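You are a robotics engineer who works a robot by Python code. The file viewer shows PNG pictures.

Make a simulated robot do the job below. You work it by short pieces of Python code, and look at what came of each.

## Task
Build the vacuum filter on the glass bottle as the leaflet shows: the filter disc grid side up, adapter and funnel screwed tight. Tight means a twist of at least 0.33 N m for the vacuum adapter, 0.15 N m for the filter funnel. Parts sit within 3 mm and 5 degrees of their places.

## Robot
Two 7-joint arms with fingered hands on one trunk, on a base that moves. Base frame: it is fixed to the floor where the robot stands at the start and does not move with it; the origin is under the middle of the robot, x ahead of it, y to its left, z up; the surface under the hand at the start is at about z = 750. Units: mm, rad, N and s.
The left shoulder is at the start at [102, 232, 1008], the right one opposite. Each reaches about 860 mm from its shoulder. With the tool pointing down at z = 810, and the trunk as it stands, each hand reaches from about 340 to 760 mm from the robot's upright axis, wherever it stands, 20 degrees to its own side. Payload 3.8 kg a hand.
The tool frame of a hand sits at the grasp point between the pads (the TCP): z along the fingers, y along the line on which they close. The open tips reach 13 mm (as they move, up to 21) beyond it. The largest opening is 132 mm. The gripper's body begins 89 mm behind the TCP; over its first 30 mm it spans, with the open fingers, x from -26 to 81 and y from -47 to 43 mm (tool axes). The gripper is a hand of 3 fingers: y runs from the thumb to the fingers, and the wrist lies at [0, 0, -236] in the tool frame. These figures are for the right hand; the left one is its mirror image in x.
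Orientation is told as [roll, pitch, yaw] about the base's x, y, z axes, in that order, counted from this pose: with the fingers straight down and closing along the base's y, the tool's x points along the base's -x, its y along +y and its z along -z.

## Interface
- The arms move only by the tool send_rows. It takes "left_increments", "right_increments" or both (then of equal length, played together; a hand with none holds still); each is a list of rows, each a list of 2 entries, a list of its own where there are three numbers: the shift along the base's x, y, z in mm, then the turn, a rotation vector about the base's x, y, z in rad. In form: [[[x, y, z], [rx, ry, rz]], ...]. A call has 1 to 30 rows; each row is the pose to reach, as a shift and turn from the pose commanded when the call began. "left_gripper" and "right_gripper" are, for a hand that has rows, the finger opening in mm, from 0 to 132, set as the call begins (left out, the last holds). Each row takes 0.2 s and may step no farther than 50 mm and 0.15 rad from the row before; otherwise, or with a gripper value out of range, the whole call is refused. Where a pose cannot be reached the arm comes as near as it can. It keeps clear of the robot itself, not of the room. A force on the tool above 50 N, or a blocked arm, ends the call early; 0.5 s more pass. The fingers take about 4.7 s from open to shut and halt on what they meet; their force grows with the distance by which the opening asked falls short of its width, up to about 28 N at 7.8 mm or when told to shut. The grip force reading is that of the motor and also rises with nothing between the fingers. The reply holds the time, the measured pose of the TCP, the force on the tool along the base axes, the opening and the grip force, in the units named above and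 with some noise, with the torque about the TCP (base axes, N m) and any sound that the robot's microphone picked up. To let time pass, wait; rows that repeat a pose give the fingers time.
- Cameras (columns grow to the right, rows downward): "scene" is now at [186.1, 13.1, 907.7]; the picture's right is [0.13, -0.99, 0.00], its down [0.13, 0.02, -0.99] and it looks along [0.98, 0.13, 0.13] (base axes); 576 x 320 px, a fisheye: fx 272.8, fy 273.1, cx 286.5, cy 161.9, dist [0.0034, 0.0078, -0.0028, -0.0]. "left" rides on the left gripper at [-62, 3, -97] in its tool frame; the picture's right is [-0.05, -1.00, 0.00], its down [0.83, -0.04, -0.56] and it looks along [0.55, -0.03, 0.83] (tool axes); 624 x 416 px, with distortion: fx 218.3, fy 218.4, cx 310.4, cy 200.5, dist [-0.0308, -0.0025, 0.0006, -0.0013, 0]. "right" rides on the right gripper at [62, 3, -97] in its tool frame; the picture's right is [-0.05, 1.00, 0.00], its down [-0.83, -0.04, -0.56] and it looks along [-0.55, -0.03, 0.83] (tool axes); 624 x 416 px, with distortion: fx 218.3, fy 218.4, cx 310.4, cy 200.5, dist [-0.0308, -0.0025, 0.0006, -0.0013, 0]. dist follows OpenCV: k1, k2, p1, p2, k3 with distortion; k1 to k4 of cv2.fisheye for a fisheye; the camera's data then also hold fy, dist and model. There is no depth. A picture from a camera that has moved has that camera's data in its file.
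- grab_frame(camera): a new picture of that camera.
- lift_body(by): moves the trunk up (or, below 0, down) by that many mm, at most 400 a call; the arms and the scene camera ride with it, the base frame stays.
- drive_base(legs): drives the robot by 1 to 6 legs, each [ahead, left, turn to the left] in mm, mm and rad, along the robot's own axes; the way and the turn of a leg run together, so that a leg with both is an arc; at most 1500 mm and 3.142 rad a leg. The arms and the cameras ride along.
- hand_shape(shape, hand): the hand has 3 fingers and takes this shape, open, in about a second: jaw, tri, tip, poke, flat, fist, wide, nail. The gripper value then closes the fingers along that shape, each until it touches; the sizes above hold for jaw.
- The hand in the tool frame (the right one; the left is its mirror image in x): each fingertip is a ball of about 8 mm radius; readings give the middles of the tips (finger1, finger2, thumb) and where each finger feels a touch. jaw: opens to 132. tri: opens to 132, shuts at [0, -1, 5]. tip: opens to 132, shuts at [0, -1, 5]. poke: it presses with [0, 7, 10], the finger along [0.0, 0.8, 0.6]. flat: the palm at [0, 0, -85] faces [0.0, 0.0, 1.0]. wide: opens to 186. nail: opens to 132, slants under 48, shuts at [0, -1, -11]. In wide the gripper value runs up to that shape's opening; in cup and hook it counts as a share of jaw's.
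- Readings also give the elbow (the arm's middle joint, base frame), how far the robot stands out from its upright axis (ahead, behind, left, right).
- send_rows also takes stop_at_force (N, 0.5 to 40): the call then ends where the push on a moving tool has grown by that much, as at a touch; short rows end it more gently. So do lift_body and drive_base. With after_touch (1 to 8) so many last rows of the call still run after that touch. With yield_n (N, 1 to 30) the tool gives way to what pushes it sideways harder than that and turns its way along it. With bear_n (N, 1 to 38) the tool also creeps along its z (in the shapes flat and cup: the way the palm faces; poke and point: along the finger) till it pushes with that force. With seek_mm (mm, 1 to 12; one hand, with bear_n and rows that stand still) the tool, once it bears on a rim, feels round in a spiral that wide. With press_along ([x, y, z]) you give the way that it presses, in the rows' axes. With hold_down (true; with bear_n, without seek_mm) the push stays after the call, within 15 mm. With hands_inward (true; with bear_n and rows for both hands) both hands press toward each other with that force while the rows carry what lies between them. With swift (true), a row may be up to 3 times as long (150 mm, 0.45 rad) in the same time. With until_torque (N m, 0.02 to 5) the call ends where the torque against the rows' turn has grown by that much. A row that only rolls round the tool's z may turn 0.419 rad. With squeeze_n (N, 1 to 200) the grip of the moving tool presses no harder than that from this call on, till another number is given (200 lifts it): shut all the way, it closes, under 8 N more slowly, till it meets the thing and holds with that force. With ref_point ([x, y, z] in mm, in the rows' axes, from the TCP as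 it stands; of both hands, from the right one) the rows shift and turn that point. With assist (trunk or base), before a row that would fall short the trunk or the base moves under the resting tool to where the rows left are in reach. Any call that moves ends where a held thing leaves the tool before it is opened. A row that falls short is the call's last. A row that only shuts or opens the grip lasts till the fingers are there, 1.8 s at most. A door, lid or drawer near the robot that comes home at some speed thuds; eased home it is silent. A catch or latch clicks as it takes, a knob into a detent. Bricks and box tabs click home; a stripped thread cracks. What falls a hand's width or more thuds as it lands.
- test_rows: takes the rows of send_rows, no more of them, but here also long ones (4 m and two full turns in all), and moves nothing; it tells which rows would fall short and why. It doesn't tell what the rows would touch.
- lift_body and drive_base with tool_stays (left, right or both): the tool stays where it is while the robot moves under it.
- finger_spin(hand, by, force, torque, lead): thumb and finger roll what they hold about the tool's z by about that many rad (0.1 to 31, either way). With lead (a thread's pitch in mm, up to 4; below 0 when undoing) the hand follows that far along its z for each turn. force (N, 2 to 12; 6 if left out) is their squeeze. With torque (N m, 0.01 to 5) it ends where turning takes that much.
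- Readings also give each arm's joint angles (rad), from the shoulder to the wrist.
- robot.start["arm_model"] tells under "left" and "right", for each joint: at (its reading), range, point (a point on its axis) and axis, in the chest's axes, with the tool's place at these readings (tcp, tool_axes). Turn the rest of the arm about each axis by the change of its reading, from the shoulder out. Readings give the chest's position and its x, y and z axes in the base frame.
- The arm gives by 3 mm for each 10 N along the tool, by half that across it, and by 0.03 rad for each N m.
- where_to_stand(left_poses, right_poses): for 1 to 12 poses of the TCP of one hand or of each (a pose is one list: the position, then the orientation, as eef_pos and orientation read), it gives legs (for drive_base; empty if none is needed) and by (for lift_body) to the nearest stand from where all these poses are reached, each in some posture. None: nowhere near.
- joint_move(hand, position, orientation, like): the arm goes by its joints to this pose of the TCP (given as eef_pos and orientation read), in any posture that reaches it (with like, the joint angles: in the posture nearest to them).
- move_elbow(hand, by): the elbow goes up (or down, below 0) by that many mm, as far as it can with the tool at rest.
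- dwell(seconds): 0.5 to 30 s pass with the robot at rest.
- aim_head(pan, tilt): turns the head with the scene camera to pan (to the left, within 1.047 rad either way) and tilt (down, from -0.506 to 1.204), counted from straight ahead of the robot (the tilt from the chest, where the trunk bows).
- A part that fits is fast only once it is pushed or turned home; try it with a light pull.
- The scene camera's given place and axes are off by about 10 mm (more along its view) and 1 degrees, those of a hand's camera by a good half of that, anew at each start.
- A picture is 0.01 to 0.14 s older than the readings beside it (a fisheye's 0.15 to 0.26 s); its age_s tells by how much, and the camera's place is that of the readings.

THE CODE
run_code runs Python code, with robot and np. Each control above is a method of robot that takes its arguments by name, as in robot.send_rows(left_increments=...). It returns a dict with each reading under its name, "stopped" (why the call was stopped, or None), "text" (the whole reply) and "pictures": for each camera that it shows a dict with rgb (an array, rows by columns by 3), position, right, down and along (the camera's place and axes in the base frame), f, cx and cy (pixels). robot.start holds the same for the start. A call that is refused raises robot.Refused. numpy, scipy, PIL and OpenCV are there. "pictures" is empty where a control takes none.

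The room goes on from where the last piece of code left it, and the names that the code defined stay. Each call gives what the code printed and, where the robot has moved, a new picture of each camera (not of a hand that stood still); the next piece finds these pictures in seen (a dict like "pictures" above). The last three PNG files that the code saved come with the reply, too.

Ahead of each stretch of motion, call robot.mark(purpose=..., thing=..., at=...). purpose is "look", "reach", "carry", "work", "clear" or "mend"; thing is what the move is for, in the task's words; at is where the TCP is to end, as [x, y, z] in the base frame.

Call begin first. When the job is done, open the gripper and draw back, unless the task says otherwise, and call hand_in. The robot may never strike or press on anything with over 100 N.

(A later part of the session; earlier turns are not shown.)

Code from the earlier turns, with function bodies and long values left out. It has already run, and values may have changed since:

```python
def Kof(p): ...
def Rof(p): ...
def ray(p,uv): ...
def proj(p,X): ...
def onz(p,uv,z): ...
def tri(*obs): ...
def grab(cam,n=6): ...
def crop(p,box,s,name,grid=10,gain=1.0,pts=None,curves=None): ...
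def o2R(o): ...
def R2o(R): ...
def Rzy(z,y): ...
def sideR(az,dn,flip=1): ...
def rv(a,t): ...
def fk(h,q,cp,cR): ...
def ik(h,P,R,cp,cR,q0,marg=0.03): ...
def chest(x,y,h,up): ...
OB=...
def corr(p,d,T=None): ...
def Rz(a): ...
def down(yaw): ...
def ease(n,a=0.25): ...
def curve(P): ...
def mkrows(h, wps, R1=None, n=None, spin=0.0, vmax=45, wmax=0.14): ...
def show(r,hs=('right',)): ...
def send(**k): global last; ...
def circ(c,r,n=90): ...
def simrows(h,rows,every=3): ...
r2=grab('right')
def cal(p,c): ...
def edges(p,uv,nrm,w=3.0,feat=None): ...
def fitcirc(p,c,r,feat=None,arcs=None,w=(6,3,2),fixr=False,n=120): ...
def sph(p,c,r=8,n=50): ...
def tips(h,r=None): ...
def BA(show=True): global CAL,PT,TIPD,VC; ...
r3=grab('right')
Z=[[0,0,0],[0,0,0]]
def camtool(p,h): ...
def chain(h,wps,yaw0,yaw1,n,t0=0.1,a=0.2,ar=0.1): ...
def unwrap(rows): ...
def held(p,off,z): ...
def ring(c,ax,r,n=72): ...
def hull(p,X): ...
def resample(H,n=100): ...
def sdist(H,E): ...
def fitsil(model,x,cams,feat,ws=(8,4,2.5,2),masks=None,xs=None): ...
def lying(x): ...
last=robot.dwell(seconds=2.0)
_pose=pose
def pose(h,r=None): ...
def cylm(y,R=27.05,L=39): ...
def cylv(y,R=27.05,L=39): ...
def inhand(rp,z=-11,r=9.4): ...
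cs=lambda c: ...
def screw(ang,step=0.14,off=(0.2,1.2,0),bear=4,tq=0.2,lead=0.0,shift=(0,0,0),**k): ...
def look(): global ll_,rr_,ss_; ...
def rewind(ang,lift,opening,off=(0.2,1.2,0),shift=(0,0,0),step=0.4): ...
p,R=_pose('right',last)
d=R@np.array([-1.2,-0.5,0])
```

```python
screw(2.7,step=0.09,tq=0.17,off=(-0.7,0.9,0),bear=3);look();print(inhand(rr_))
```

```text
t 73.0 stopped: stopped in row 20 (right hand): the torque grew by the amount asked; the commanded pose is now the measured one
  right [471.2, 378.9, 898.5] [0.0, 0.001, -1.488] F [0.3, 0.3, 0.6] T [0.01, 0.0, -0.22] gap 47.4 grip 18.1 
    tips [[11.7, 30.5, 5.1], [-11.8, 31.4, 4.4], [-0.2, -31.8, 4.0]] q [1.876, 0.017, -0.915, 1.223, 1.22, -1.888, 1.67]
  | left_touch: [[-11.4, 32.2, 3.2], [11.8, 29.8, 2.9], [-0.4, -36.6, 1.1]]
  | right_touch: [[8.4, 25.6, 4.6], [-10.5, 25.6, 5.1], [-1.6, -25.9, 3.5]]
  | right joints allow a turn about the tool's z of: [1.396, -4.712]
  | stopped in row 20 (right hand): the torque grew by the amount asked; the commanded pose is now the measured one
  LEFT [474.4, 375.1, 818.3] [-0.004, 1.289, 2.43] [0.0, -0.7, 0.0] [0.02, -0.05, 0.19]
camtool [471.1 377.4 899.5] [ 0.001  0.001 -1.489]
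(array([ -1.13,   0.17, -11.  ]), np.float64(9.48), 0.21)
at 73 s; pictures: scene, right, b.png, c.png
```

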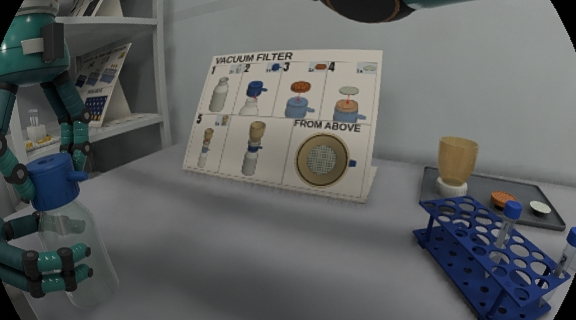

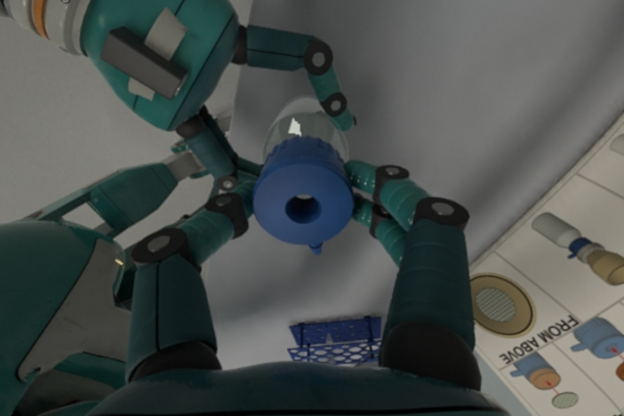

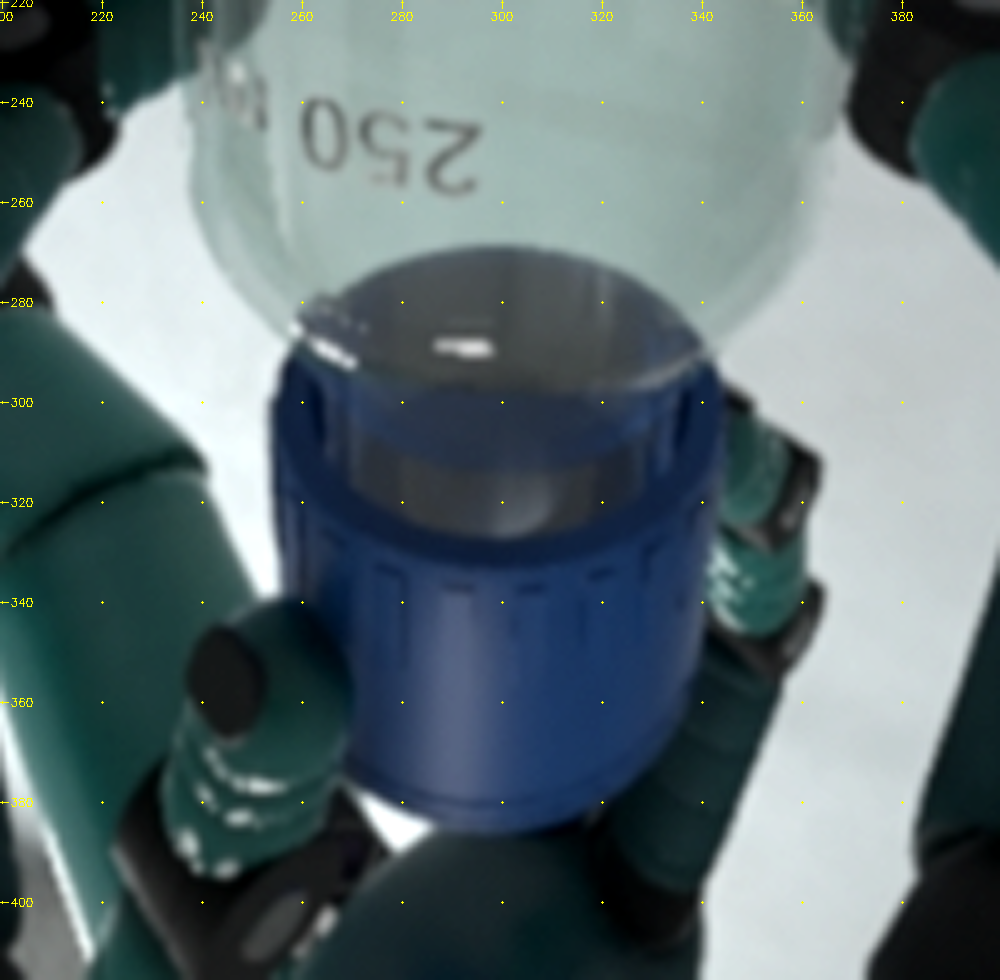

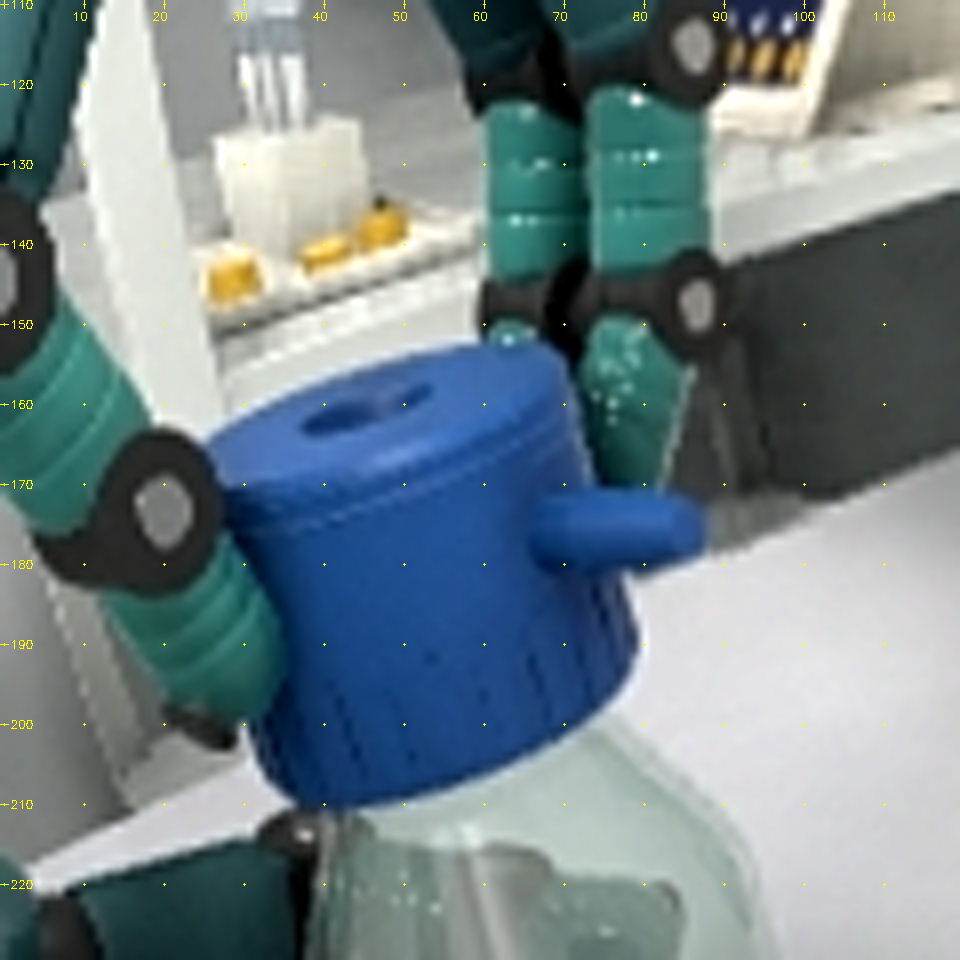

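```python
def tq(r): return r['right_torque'][2],-r['left_torque'][2]
def twist(a,n=1,off=(-0.7,0.9,0),**k):
    global last
    p,R=_pose('right',last);o=R@np.array(off,float)
    last=robot.send_rows(right_increments=[[(o-Rz(-x)@o).tolist(),[0,0,-x]] for x in np.linspace(0,a,n+1)[1:]],**k)
    ex=[l for l in last['text'].split('\n') if l.startswith('heard')]
    print(last['t'],'yaw',last['right_orientation'][2],'tq',tq(last),'F',last['right_wrist_force'],'grip',last['right_grip_force'],last['right_finger_gap'],last['stopped'],ex)
    return np.mean(tq(last))
robot.mark(purpose="work",thing="vacuum adapter: tighten",at=list(last['right_eef_pos']))
t=twist(0.07,2)
for i in range(7):
    if t>=0.45: break
    t=twist(0.04 if t<0.28 else 0.025)
look();print(inhand(rr_))
```

```text
73.8 yaw -1.549 tq (0.22, 0.21) F [0.7, -0.6, 1.2] grip 17.6 47.4 None []
74.3 yaw -1.582 tq (0.38, 0.34) F [0.4, -1.0, 1.8] grip 18.6 47.2 None []
74.9 yaw -1.606 tq (0.43, 0.4) F [-0.3, -1.2, 0.5] grip 18.0 47.2 None []
75.5 yaw -1.628 tq (0.45, 0.43) F [1.1, -0.4, 0.0] grip 18.1 47.2 None []
76.0 yaw -1.658 tq (0.46, 0.45) F [0.8, -1.1, -0.2] grip 18.2 47.2 None []
camtool [470.2 378.2 899.7] [ 0.     0.001 -1.659]
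(array([ -1.1 ,   0.13, -11.  ]), np.float64(9.47), 0.24)
at 76 s; pictures: scene, right, b.png, c.png
```

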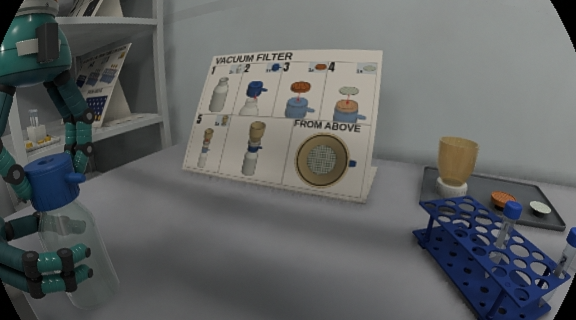

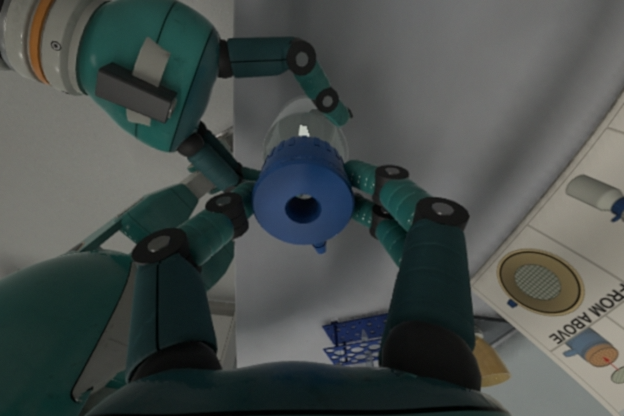

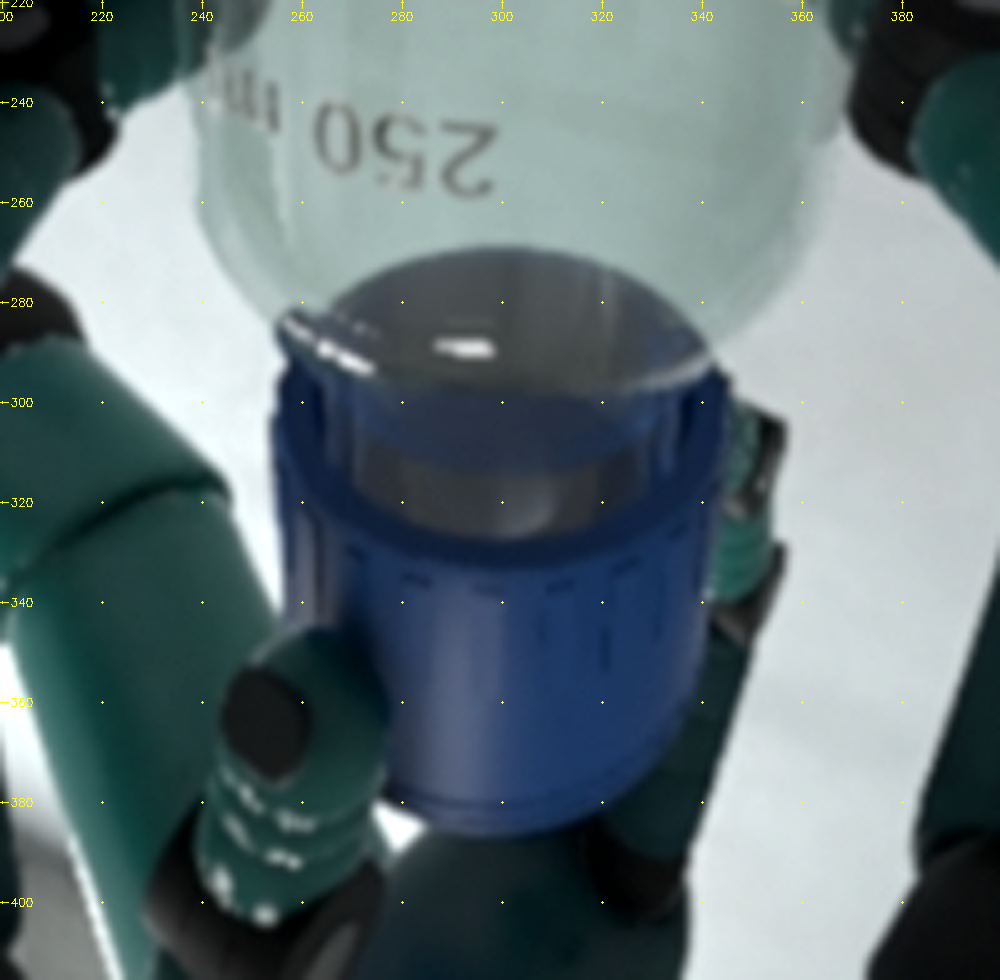

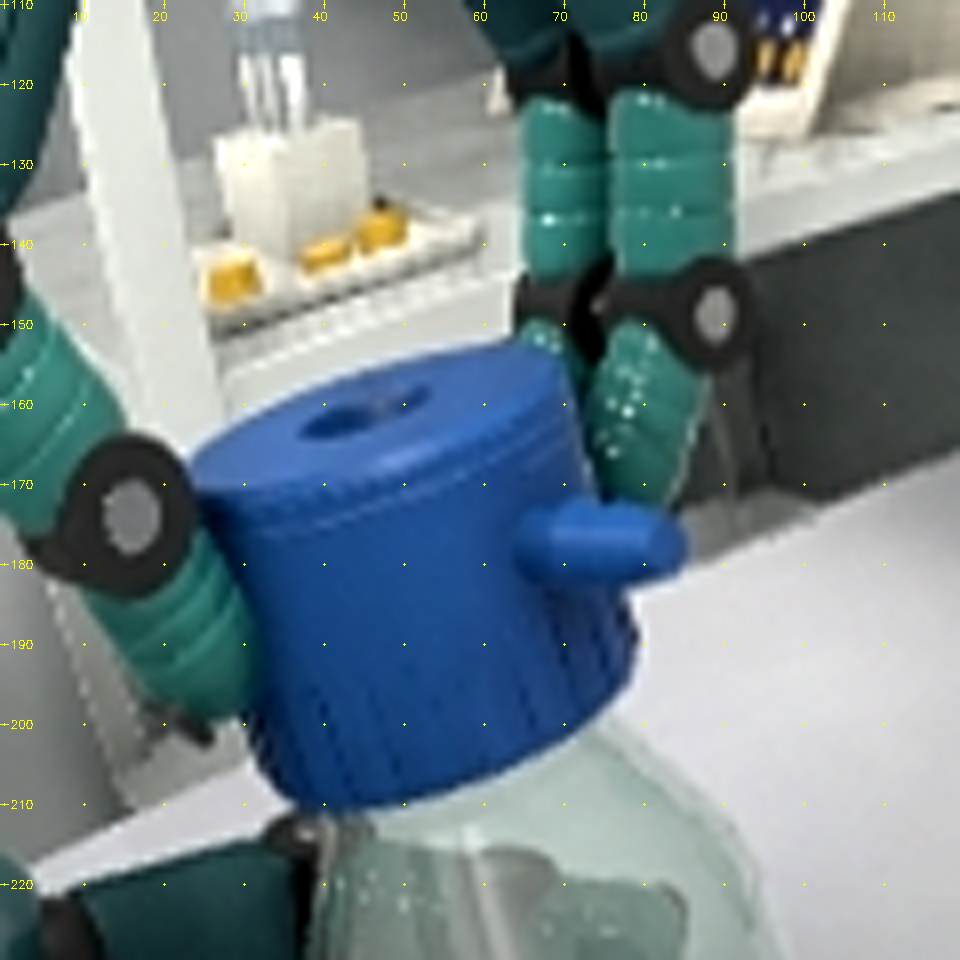

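```python
print(last['right_elbow'])
SUP=np.array([710.2,-224.4,774.7]);yaw=0.95
rows=unwrap(chain('right',[[471,377,940],[520,270,955],[680,-150,925],[*SUP[:2],835]],-1.659,yaw,26,t0=0.12,a=0.2,ar=0.15))
print(robot.test_rows(right_increments=rows)['text']);simrows('right',rows,3)
```

```text
[504.6, 90.0, 1077.8]
max step 33.7 0.129
every row is in reach
right fingertips at the last pose, as now bent (base frame): [[680.0, -216.0, 829.0], [693.0, -196.0, 829.0], [737.0, -242.0, 830.0]]
0 [470. 378. 906.] [ 1.96  0.07 -1.03  1.23  1.37 -1.8   1.87] 0.0 elbow [ 504.   87. 1080.] wrist [ 470.  378. 1143.]
3 [481. 356. 948.] [ 2.    0.14 -0.97  1.3   1.42 -1.87  1.86] 0.0 elbow [ 517.   72. 1100.] wrist [ 481.  356. 1185.]
6 [522. 266. 955.] [ 1.89  0.41 -0.92  1.6   1.49 -1.93  1.56] 0.0 elbow [ 560.  -13. 1088.] wrist [ 522.  265. 1191.]
9 [560. 172. 954.] [ 1.77  0.68 -0.85  1.81  1.54 -1.96  1.1 ] 0.0 elbow [ 576. -105. 1077.] wrist [ 560.  171. 1190.]
12 [595.  77. 950.] [ 1.64  0.94 -0.75  1.93  1.59 -1.96  0.55] 0.0 elbow [ 566. -198. 1073.] wrist [ 595.   77. 1186.]
15 [630. -17. 943.] [ 1.48  1.19 -0.65  1.94  1.6  -1.92 -0.09] 0.0 elbow [ 533. -281. 1077.] wrist [ 630.  -18. 1180.]
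18 [ 665. -111.  932.] [ 1.32  1.41 -0.58  1.85  1.61 -1.83 -0.78] 0.0 elbow [ 489. -341. 1092.] wrist [ 665. -112. 1168.]
21 [ 696. -191.  889.] [ 1.14  1.52 -0.57  1.7   1.58 -1.67 -1.44] 0.0 elbow [ 459. -370. 1095.] wrist [ 697. -191. 1126.]
24 [ 709. -221.  841.] [ 1.05  1.51 -0.59  1.62  1.54 -1.56 -1.85] 0.0 elbow [ 452. -375. 1081.] wrist [ 709. -221. 1077.]
25 [ 710. -224.  835.] [ 1.04  1.5  -0.6   1.6   1.53 -1.55 -1.89] 0.0 elbow [ 452. -375. 1079.] wrist [ 710. -224. 1071.]
at 76 s; pictures: scene
```

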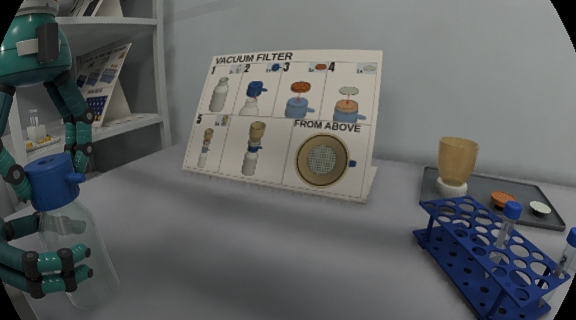

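```python
robot.mark(purpose="clear",thing="vacuum adapter",at=[471,378,935])
send(right_increments=[Z,[[0,0,12],[0,0,0]],[[0,0,30],[0,0,0]],[[0,0,36],[0,0,0]]],right_gripper=68)
r14=grab('right');l14=grab('left');s14=grab('scene');rd14=last
print(fitcirc(cal(r14,'r'),[471.6,378.2,910.5],9.4,(0,-1,-1)),camtool(r14,'right')[0])
robot.mark(purpose="reach",thing="orange filter support",at=[*SUP[:2],775])
rows=unwrap(chain('right',[[520,270,955],[680,-150,925],[*SUP[:2],820]],-1.66,yaw,25,t0=0.0,a=0.2,ar=0.2))
send(right_increments=rows)
r15=grab('right');c15=cal(r15,'r');a,b=camtool(r15,'right')
f=fitcirc(c15,SUP,26.2,(1,0,-1));print(f,a,b.T@(f[0]-a))
crop(r15,(190,60,420,260),5,'a.png',grid=20,gain='auto',curves=[proj(c15,circ(f[0],f[1]))])
crop(r14,(190,80,420,260),4,'b.png',grid=20,gain='auto')
```

```text
t 77.9 stopped: None
  right [471.4, 380.0, 935.6] [-0.001, 0.004, -1.673] F [-0.4, 1.2, 0.0] T [0.0, -0.01, -0.02] gap 67.1 grip 0.0 
    tips [[12.2, 41.7, 5.1], [-11.3, 42.1, 5.2], [1.1, -42.9, 3.8]] q [2.053, 0.098, -1.045, 1.213, 1.461, -1.798, 1.894]
  | left_touch: [[-12.0, 32.2, 3.0], [10.7, 30.9, 3.1], [-0.5, -35.7, -0.1]]
  | right joints allow a turn about the tool's z of: [1.047, -4.887]
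(array([471.47174821, 378.17351142, 910.5       ]), np.float64(9.656809618833261), 0.1157157856075132) [470.88637874 378.84195518 936.88722608]
max step 33.7 0.125
t 83.2 stopped: None
  right [710.7, -225.1, 818.7] [0.003, 0.001, 0.953] F [-0.2, -0.1, 0.1] T [0.02, -0.01, -0.01] gap 67.1 grip 0.1 
    tips [[12.2, 41.7, 5.1], [-11.3, 42.1, 5.2], [1.1, -42.9, 3.8]] q [1.26, 1.578, -0.977, 1.602, 1.637, -1.379, -1.904]
  | left_touch: [[-12.3, 32.1, 2.4], [11.1, 29.8, 3.4], [-0.2, -35.5, 0.2]]
  | right joints allow a turn about the tool's z of: [4.887, -1.047]
(array([ 712.36600299, -223.67058894,  774.7       ]), np.float64(26.969991835053808), 0.314291365048284) [ 712.86275831 -225.77991689  819.68735362] [-1.40760579  1.44116938 44.99714132]
at 83 s; pictures: scene, right, a.png, b.png
```

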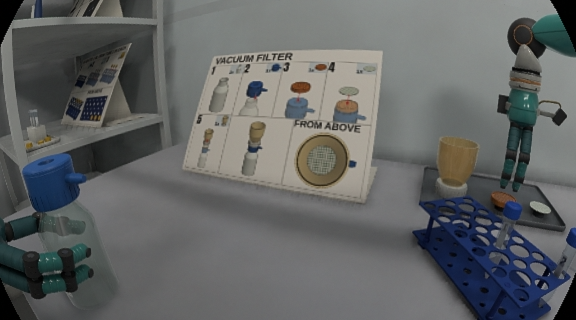

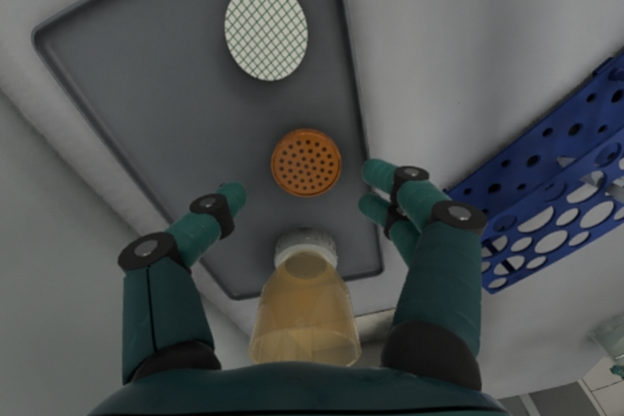

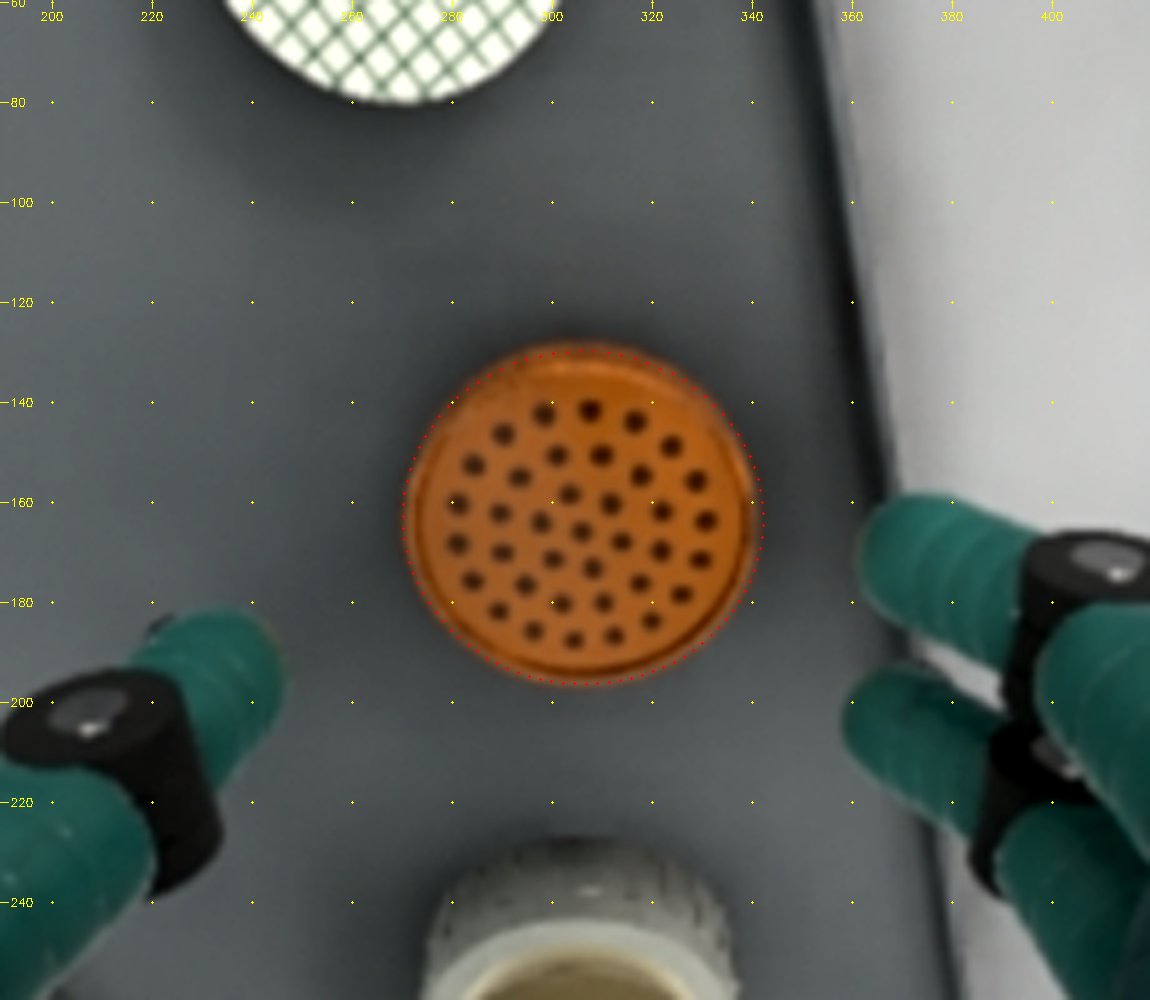

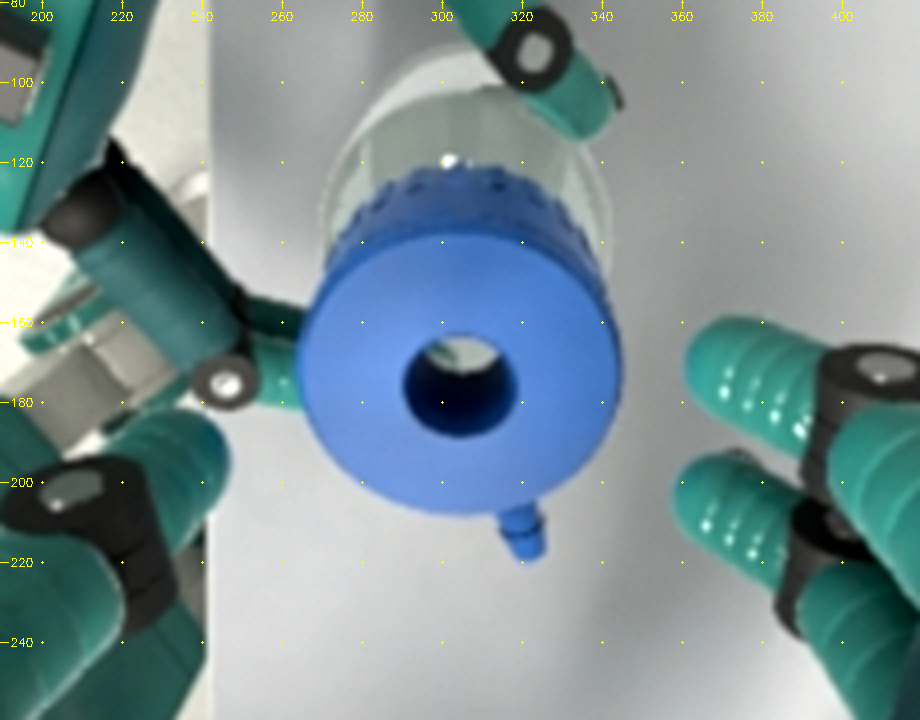

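```python
c2=cal(r2,'r');c3=cal(r3,'r')
print('centre hole',tri((c15,(306,165.9)),(c2,(337.2,37.3))),onz(c15,(306,165.9),773))
fd=fitcirc(c15,PT['disc'],23.6,(1,1,1));print(fd,tri((c15,proj(c15,fd[0])),(c2,OB['disc']['r2']),(c3,OB['disc']['r3'])))
for c in (c2,c3,c15): print('disc z by size',fitcirc(c,PT['disc']+[1,0,0],23.5,(1,1,1),fixr='z'))
fs=fitcirc(c15,SUP,26.2,(1,0,-1),arcs=[(-45,150)]);print(fs,b.T@(fs[0]-a))
s15=grab('scene',10);cs=cal(s15,'s')
crop(s15,(480,170,560,225),14,'a.png',gain='auto',curves=[proj(cs,circ([*SUP[:2],z],26.2,30)) for z in(774.7,766.7)]+[proj(cs,circ(PT['disc'],23.5,30))]+[sph(cs,t,7,12) for t in tips('right',last)])
```

```text
centre hole (array([ 710.2, -226.2,  782. ]), [array([0.3, 0.1]), array([-0.1,  0.3])]) [ 712.95139836 -223.25927465  773.        ]
(array([ 680.06024249, -301.18696345,  768.37185131]), np.float64(23.93821180604549), 0.10283472357442128) (array([ 678.9, -300.6,  773.7]), [array([ 0.7, -1.4]), array([1.7, 0.2]), array([-1.9,  0.9])])
disc z by size (array([ 677.74346159, -302.01555431,  772.13818591]), 23.5, 0.07542329450841621)
disc z by size (array([ 677.9838386 , -301.30628318,  769.86338324]), 23.5, 0.11742410541342037)
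disc z by size (array([ 679.8480511 , -300.7380851 ,  771.25055128]), 23.5, 0.10266137064086198)
(array([ 713.08952379, -223.1567551 ,  774.7       ]), np.float64(26.416176573683458), 0.09596175875317695) [-2.24534034  1.14828041 44.99635687]
at 83 s; pictures: a.png
```

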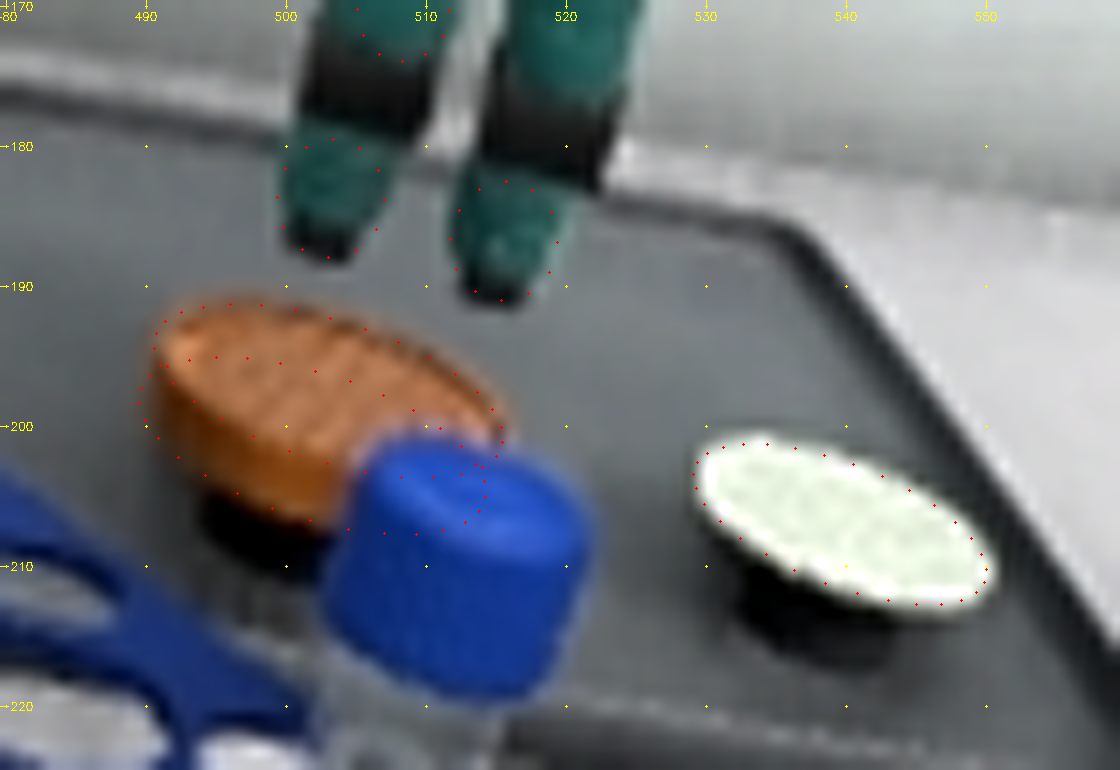

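```python
def rel(d,n,w=(0,0,0)): return [[(np.array(d,float)*k).tolist(),(np.array(w,float)*k).tolist()] for k in ease(n)]
d=b@np.array([-1.8,0.1,0])+[0,0,-43.7]
send(right_increments=rel(d,5))
r16=grab('right');c16=cal(r16,'r');a,b=camtool(r16,'right')
fs=fitcirc(c16,SUP+[2,1,0],26.2,(1,0,-1),arcs=[(-35,140)]);print(fs,a,b.T@(fs[0]-a))
fz=fitcirc(c16,fs[0],26.3,(1,0,-1),arcs=[(-35,140)],fixr='z');print(fz,b.T@(fz[0]-a))
s16=grab('scene',10);cs=cal(s16,'s')
crop(s16,(480,170,560,225),12,'b.png',gain='auto')
crop(r16,(190,100,420,280),5,'a.png',grid=20,gain='auto',curves=[proj(c16,circ(fs[0],fs[1])),proj(c16,circ(fs[0]-[0,0,8],fs[1]))])
```

```text
t 84.5 stopped: None
  right [711.3, -223.5, 774.5] [0.002, 0.002, 0.95] F [0.6, -0.8, -0.5] T [0.0, -0.02, 0.0] gap 67.1 grip 0.1 
    tips [[12.2, 41.7, 5.1], [-11.3, 42.1, 5.2], [1.1, -42.9, 3.8]] q [1.201, 1.524, -0.998, 1.574, 1.59, -1.302, -1.901]
  | left_touch: [[-11.9, 32.5, 3.0], [10.9, 30.8, 3.0], [-0.6, -35.8, 0.4]]
  | right joints allow a turn about the tool's z of: [4.887, -1.047]
(array([ 712.24496092, -222.11123537,  774.7       ]), np.float64(26.668567908590184), 0.10387139710179699) [ 711.59500754 -223.4916191   776.53999865] [-1.50468657  0.26561527  1.8381779 ]
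(array([ 711.62106513, -222.8301346 ,  776.19352294]), 26.3, 0.10367671320137878) [-0.5544247   0.36152663  0.34666008]
at 85 s; pictures: scene, right, b.png, a.png
```

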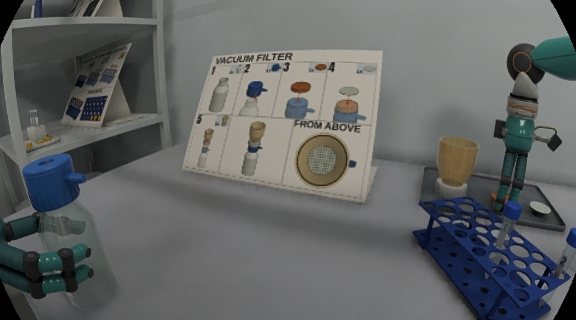

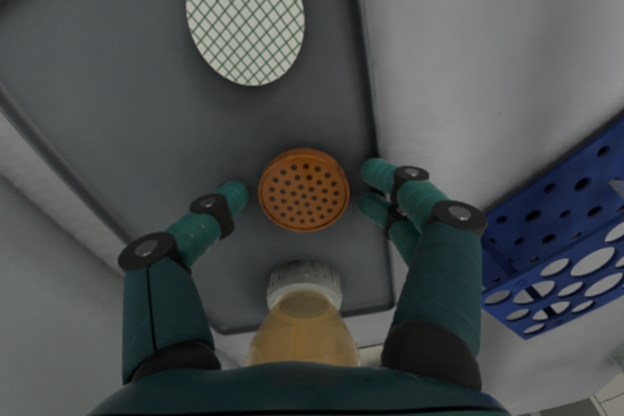

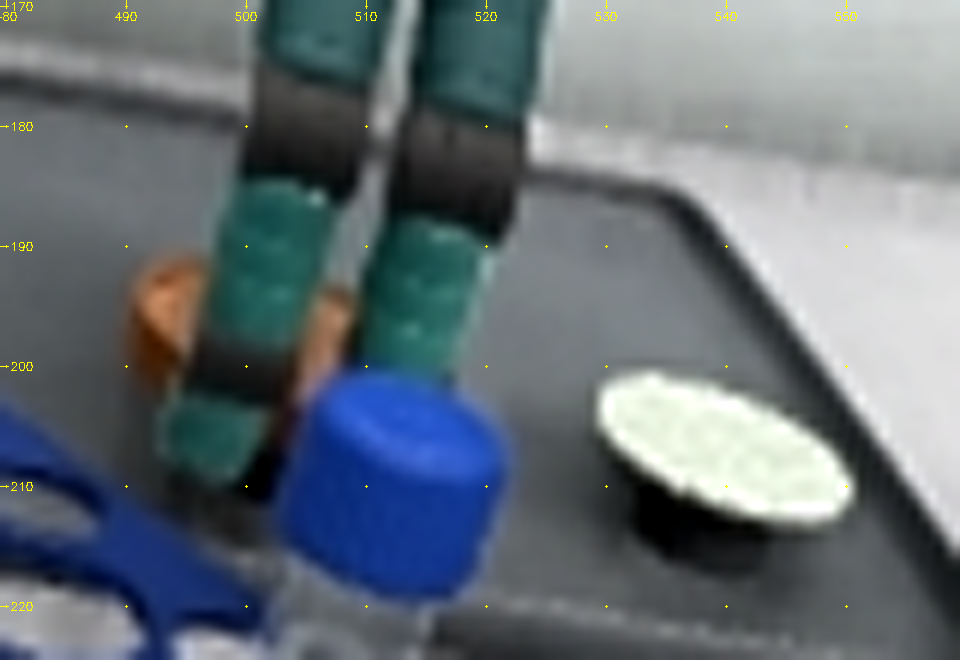

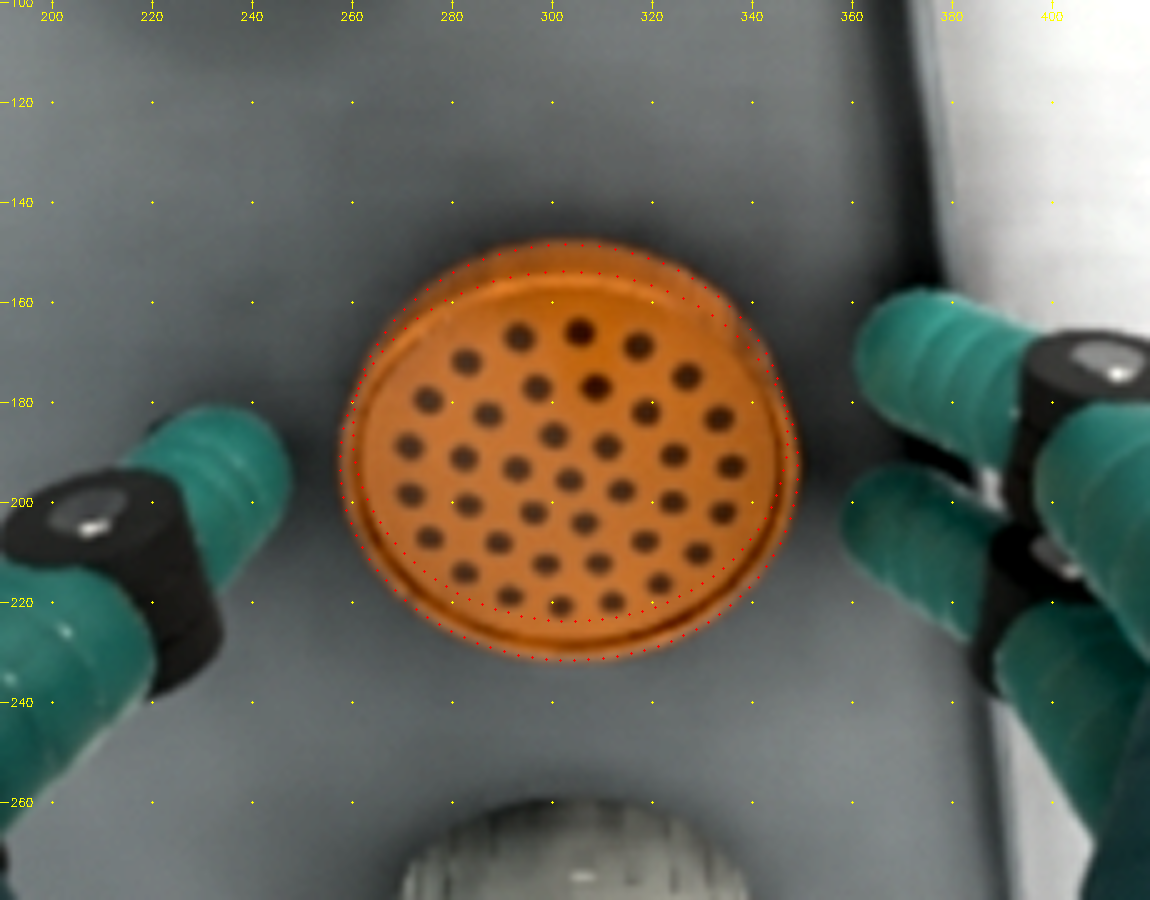

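```python
def supin(rp,z=0.3):
    c=cal(rp,'r');a,b=camtool(rp,'right');az=np.degrees(R2o(b)[2])
    f=fitcirc(c,a+b@[0,0.5,z],26.3,(1,0,-1),arcs=[(az-88,az+88)],fixr='z');return (b.T@(f[0]-a)).round(2),round(f[2],2)
send(right_increments=[Z],right_gripper=0,squeeze_n=6)
if last['right_grip_force']<4: send(right_increments=[Z]*3)
print(supin(grab('right',3)))
robot.mark(purpose="carry",thing="orange filter support",at=[471.6,378.2,919])
send(right_increments=rel([0,0,28],4))
r17=grab('right');print(supin(r17));s17=grab('scene',10);l17=grab('left',10)
crop(s17,(480,160,560,225),12,'b.png',gain='auto')
crop(r17,(190,100,420,280),5,'a.png',grid=20,gain='auto')
crop(l17,(165,105,235,155),12,'c.png',gain='auto')
```

```text
t 86.0 stopped: None
  right [711.4, -223.8, 775.0] [0.0, 0.002, 0.95] F [0.0, 0.0, 0.0] T [0.03, -0.03, 0.0] gap 46.8 grip 6.3 
    tips [[11.8, 30.7, 5.0], [-12.2, 32.2, 5.0], [-0.7, -31.3, 4.3]] q [1.201, 1.525, -0.998, 1.574, 1.59, -1.302, -1.899]
  | left_mean force: [-0.05, -0.32, 0.22]
  | left_touch: [[-12.1, 31.9, 2.7], [11.1, 30.2, 2.3], [-0.3, -36.1, -0.5]]
  | right_mean force: [-0.25, -0.11, 0.13]
  | right_touch: [[8.9, 26.5, 5.0], [-8.5, 25.8, 5.3], [0.2, -23.9, 2.7]]
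  | right joints allow a turn about the tool's z of: [4.887, -1.047]
(array([-1.37,  1.11,  1.05]), 0.11)
t 87.2 stopped: None
  right [710.3, -222.0, 801.7] [0.002, 0.002, 0.95] F [-0.4, 0.0, 0.5] T [0.01, -0.01, 0.01] gap 46.5 grip 6.5 
    tips [[11.8, 30.7, 5.0], [-11.9, 31.2, 5.1], [-0.7, -31.3, 4.3]] q [1.232, 1.553, -0.972, 1.595, 1.613, -1.356, -1.895]
  | left_touch: [[-11.9, 32.1, 3.1], [10.6, 30.2, 2.1], [-0.1, -35.8, 1.2]]
  | right_touch: [[9.2, 26.0, 4.5], [-7.2, 25.6, 5.2], [-0.1, -23.9, 3.3]]
  | right joints allow a turn about the tool's z of: [4.887, -1.047]
(array([-2.39,  0.92,  2.06]), 0.14)
at 87 s; pictures: scene, right, b.png, a.png, c.png
```

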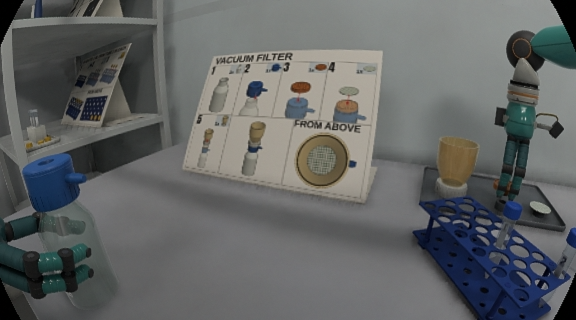

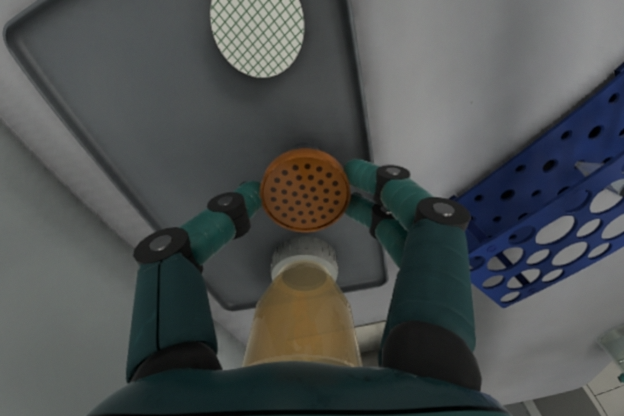

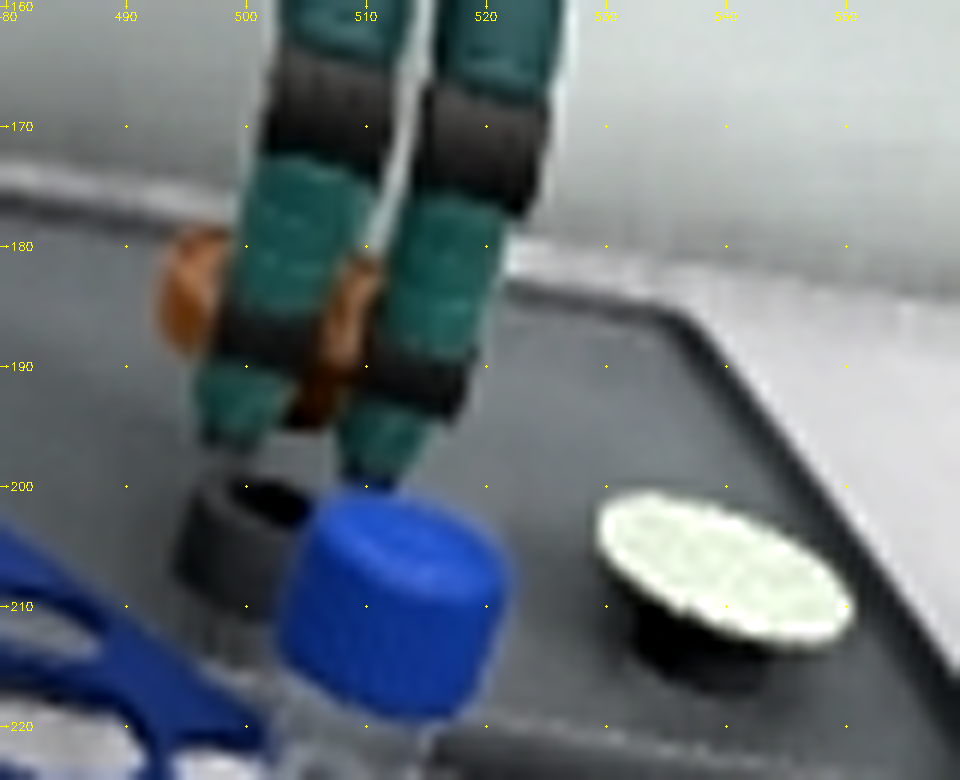

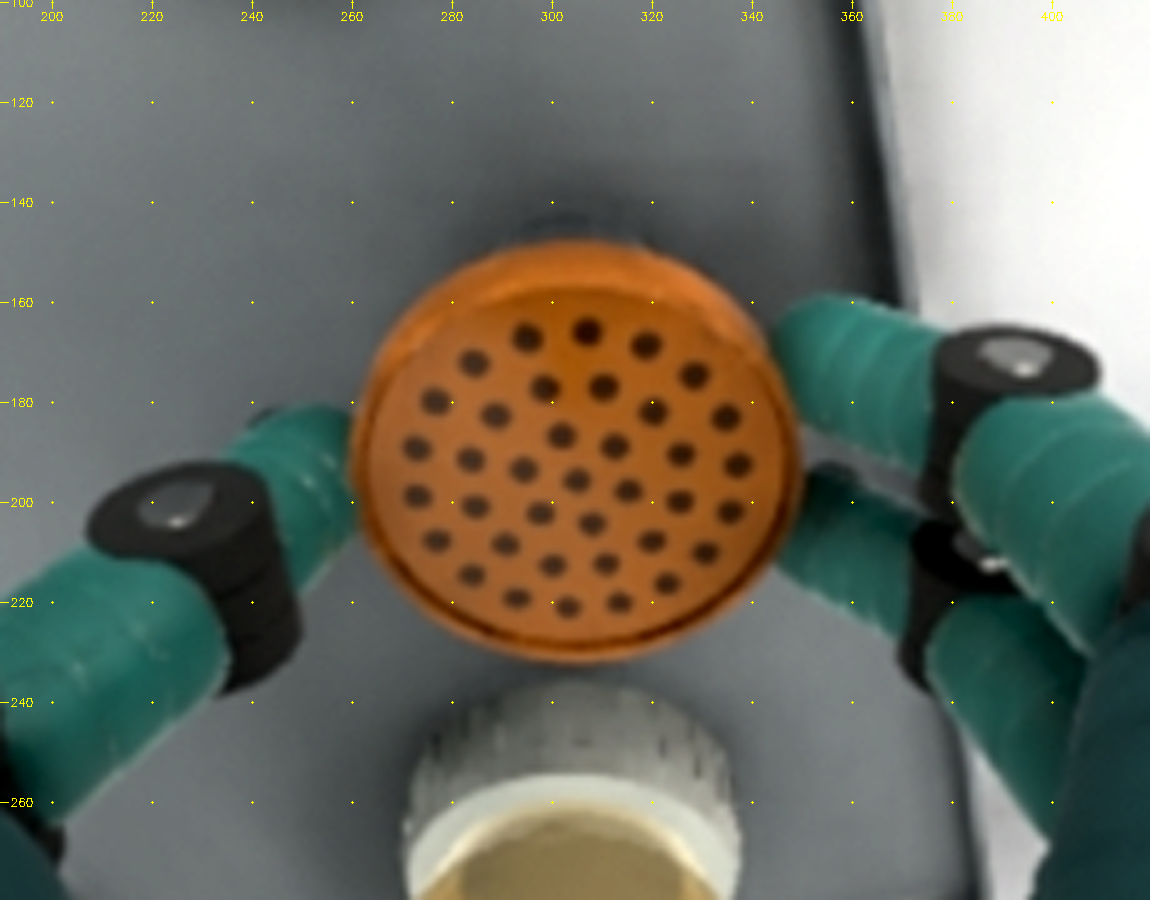

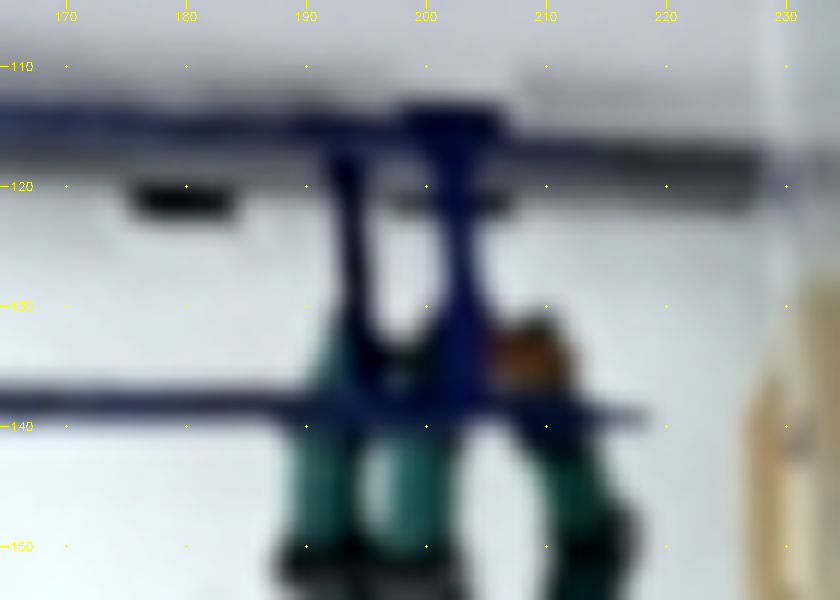

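```python
def pose(h,r=None):
    if r is not None: return _pose(h,r)
    a,b=camtool(grab(h,1),h);a2,b2=_pose(h,last);u,_,vt=np.linalg.svd(b+b2);return (a+a2)/2,u@vt
AC=np.array([471.6,378.4]);offS=np.array([-0.6,1.1,0]);yaw=0.9
T=np.r_[AC,940]-down(yaw)@offS
rows=chain('right',[[706,-212,880],[660,-90,935],[520,270,958],T],0.95,yaw,24,t0=0,a=0.25,ar=0.25)
send(right_increments=rows)
def look(n=6,lb=(220,270,380,416),sb=(0,110,110,220)):
    global rr_,ll_,ss_
    rr_=grab('right',n);ll_=grab('left',n);ss_=grab('scene',n);a,b=camtool(rr_,'right');print('camtool',a.round(1),R2o(b).round(3))
    crop(rr_,(210,100,400,260),5,'a.png',grid=10,gain='auto')
    crop(ll_,lb,7,'b.png',grid=10,gain='auto')
    crop(ss_,sb,9,'c.png',gain='auto')
look();print(T)
```

```text
max step 38.1 0.003
t 92.2 stopped: None
  right [473.2, 379.7, 938.1] [0.002, 0.0, 0.907] F [0.1, -1.2, 0.1] T [0.0, 0.0, -0.02] gap 46.5 grip 5.3 
    tips [[11.8, 30.7, 5.0], [-11.9, 31.2, 5.1], [-0.7, -31.3, 4.3]] q [2.131, 0.134, -1.166, 1.199, 1.595, -1.702, -0.691]
  | left_touch: [[-12.1, 32.0, 2.5], [10.5, 30.6, 3.2], [-0.4, -34.4, 1.4]]
  | right_touch: [[8.6, 25.0, 5.3], [-7.8, 25.5, 4.7], [0.4, -24.2, 3.0]]
  | right joints allow a turn about the tool's z of: [3.665, -2.269]
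camtool [473.4 380.9 939.7] [0.002 0.    0.907]
[472.08869362 377.24623289 940.        ]
at 92 s; pictures: scene, right, a.png, b.png, c.png
```

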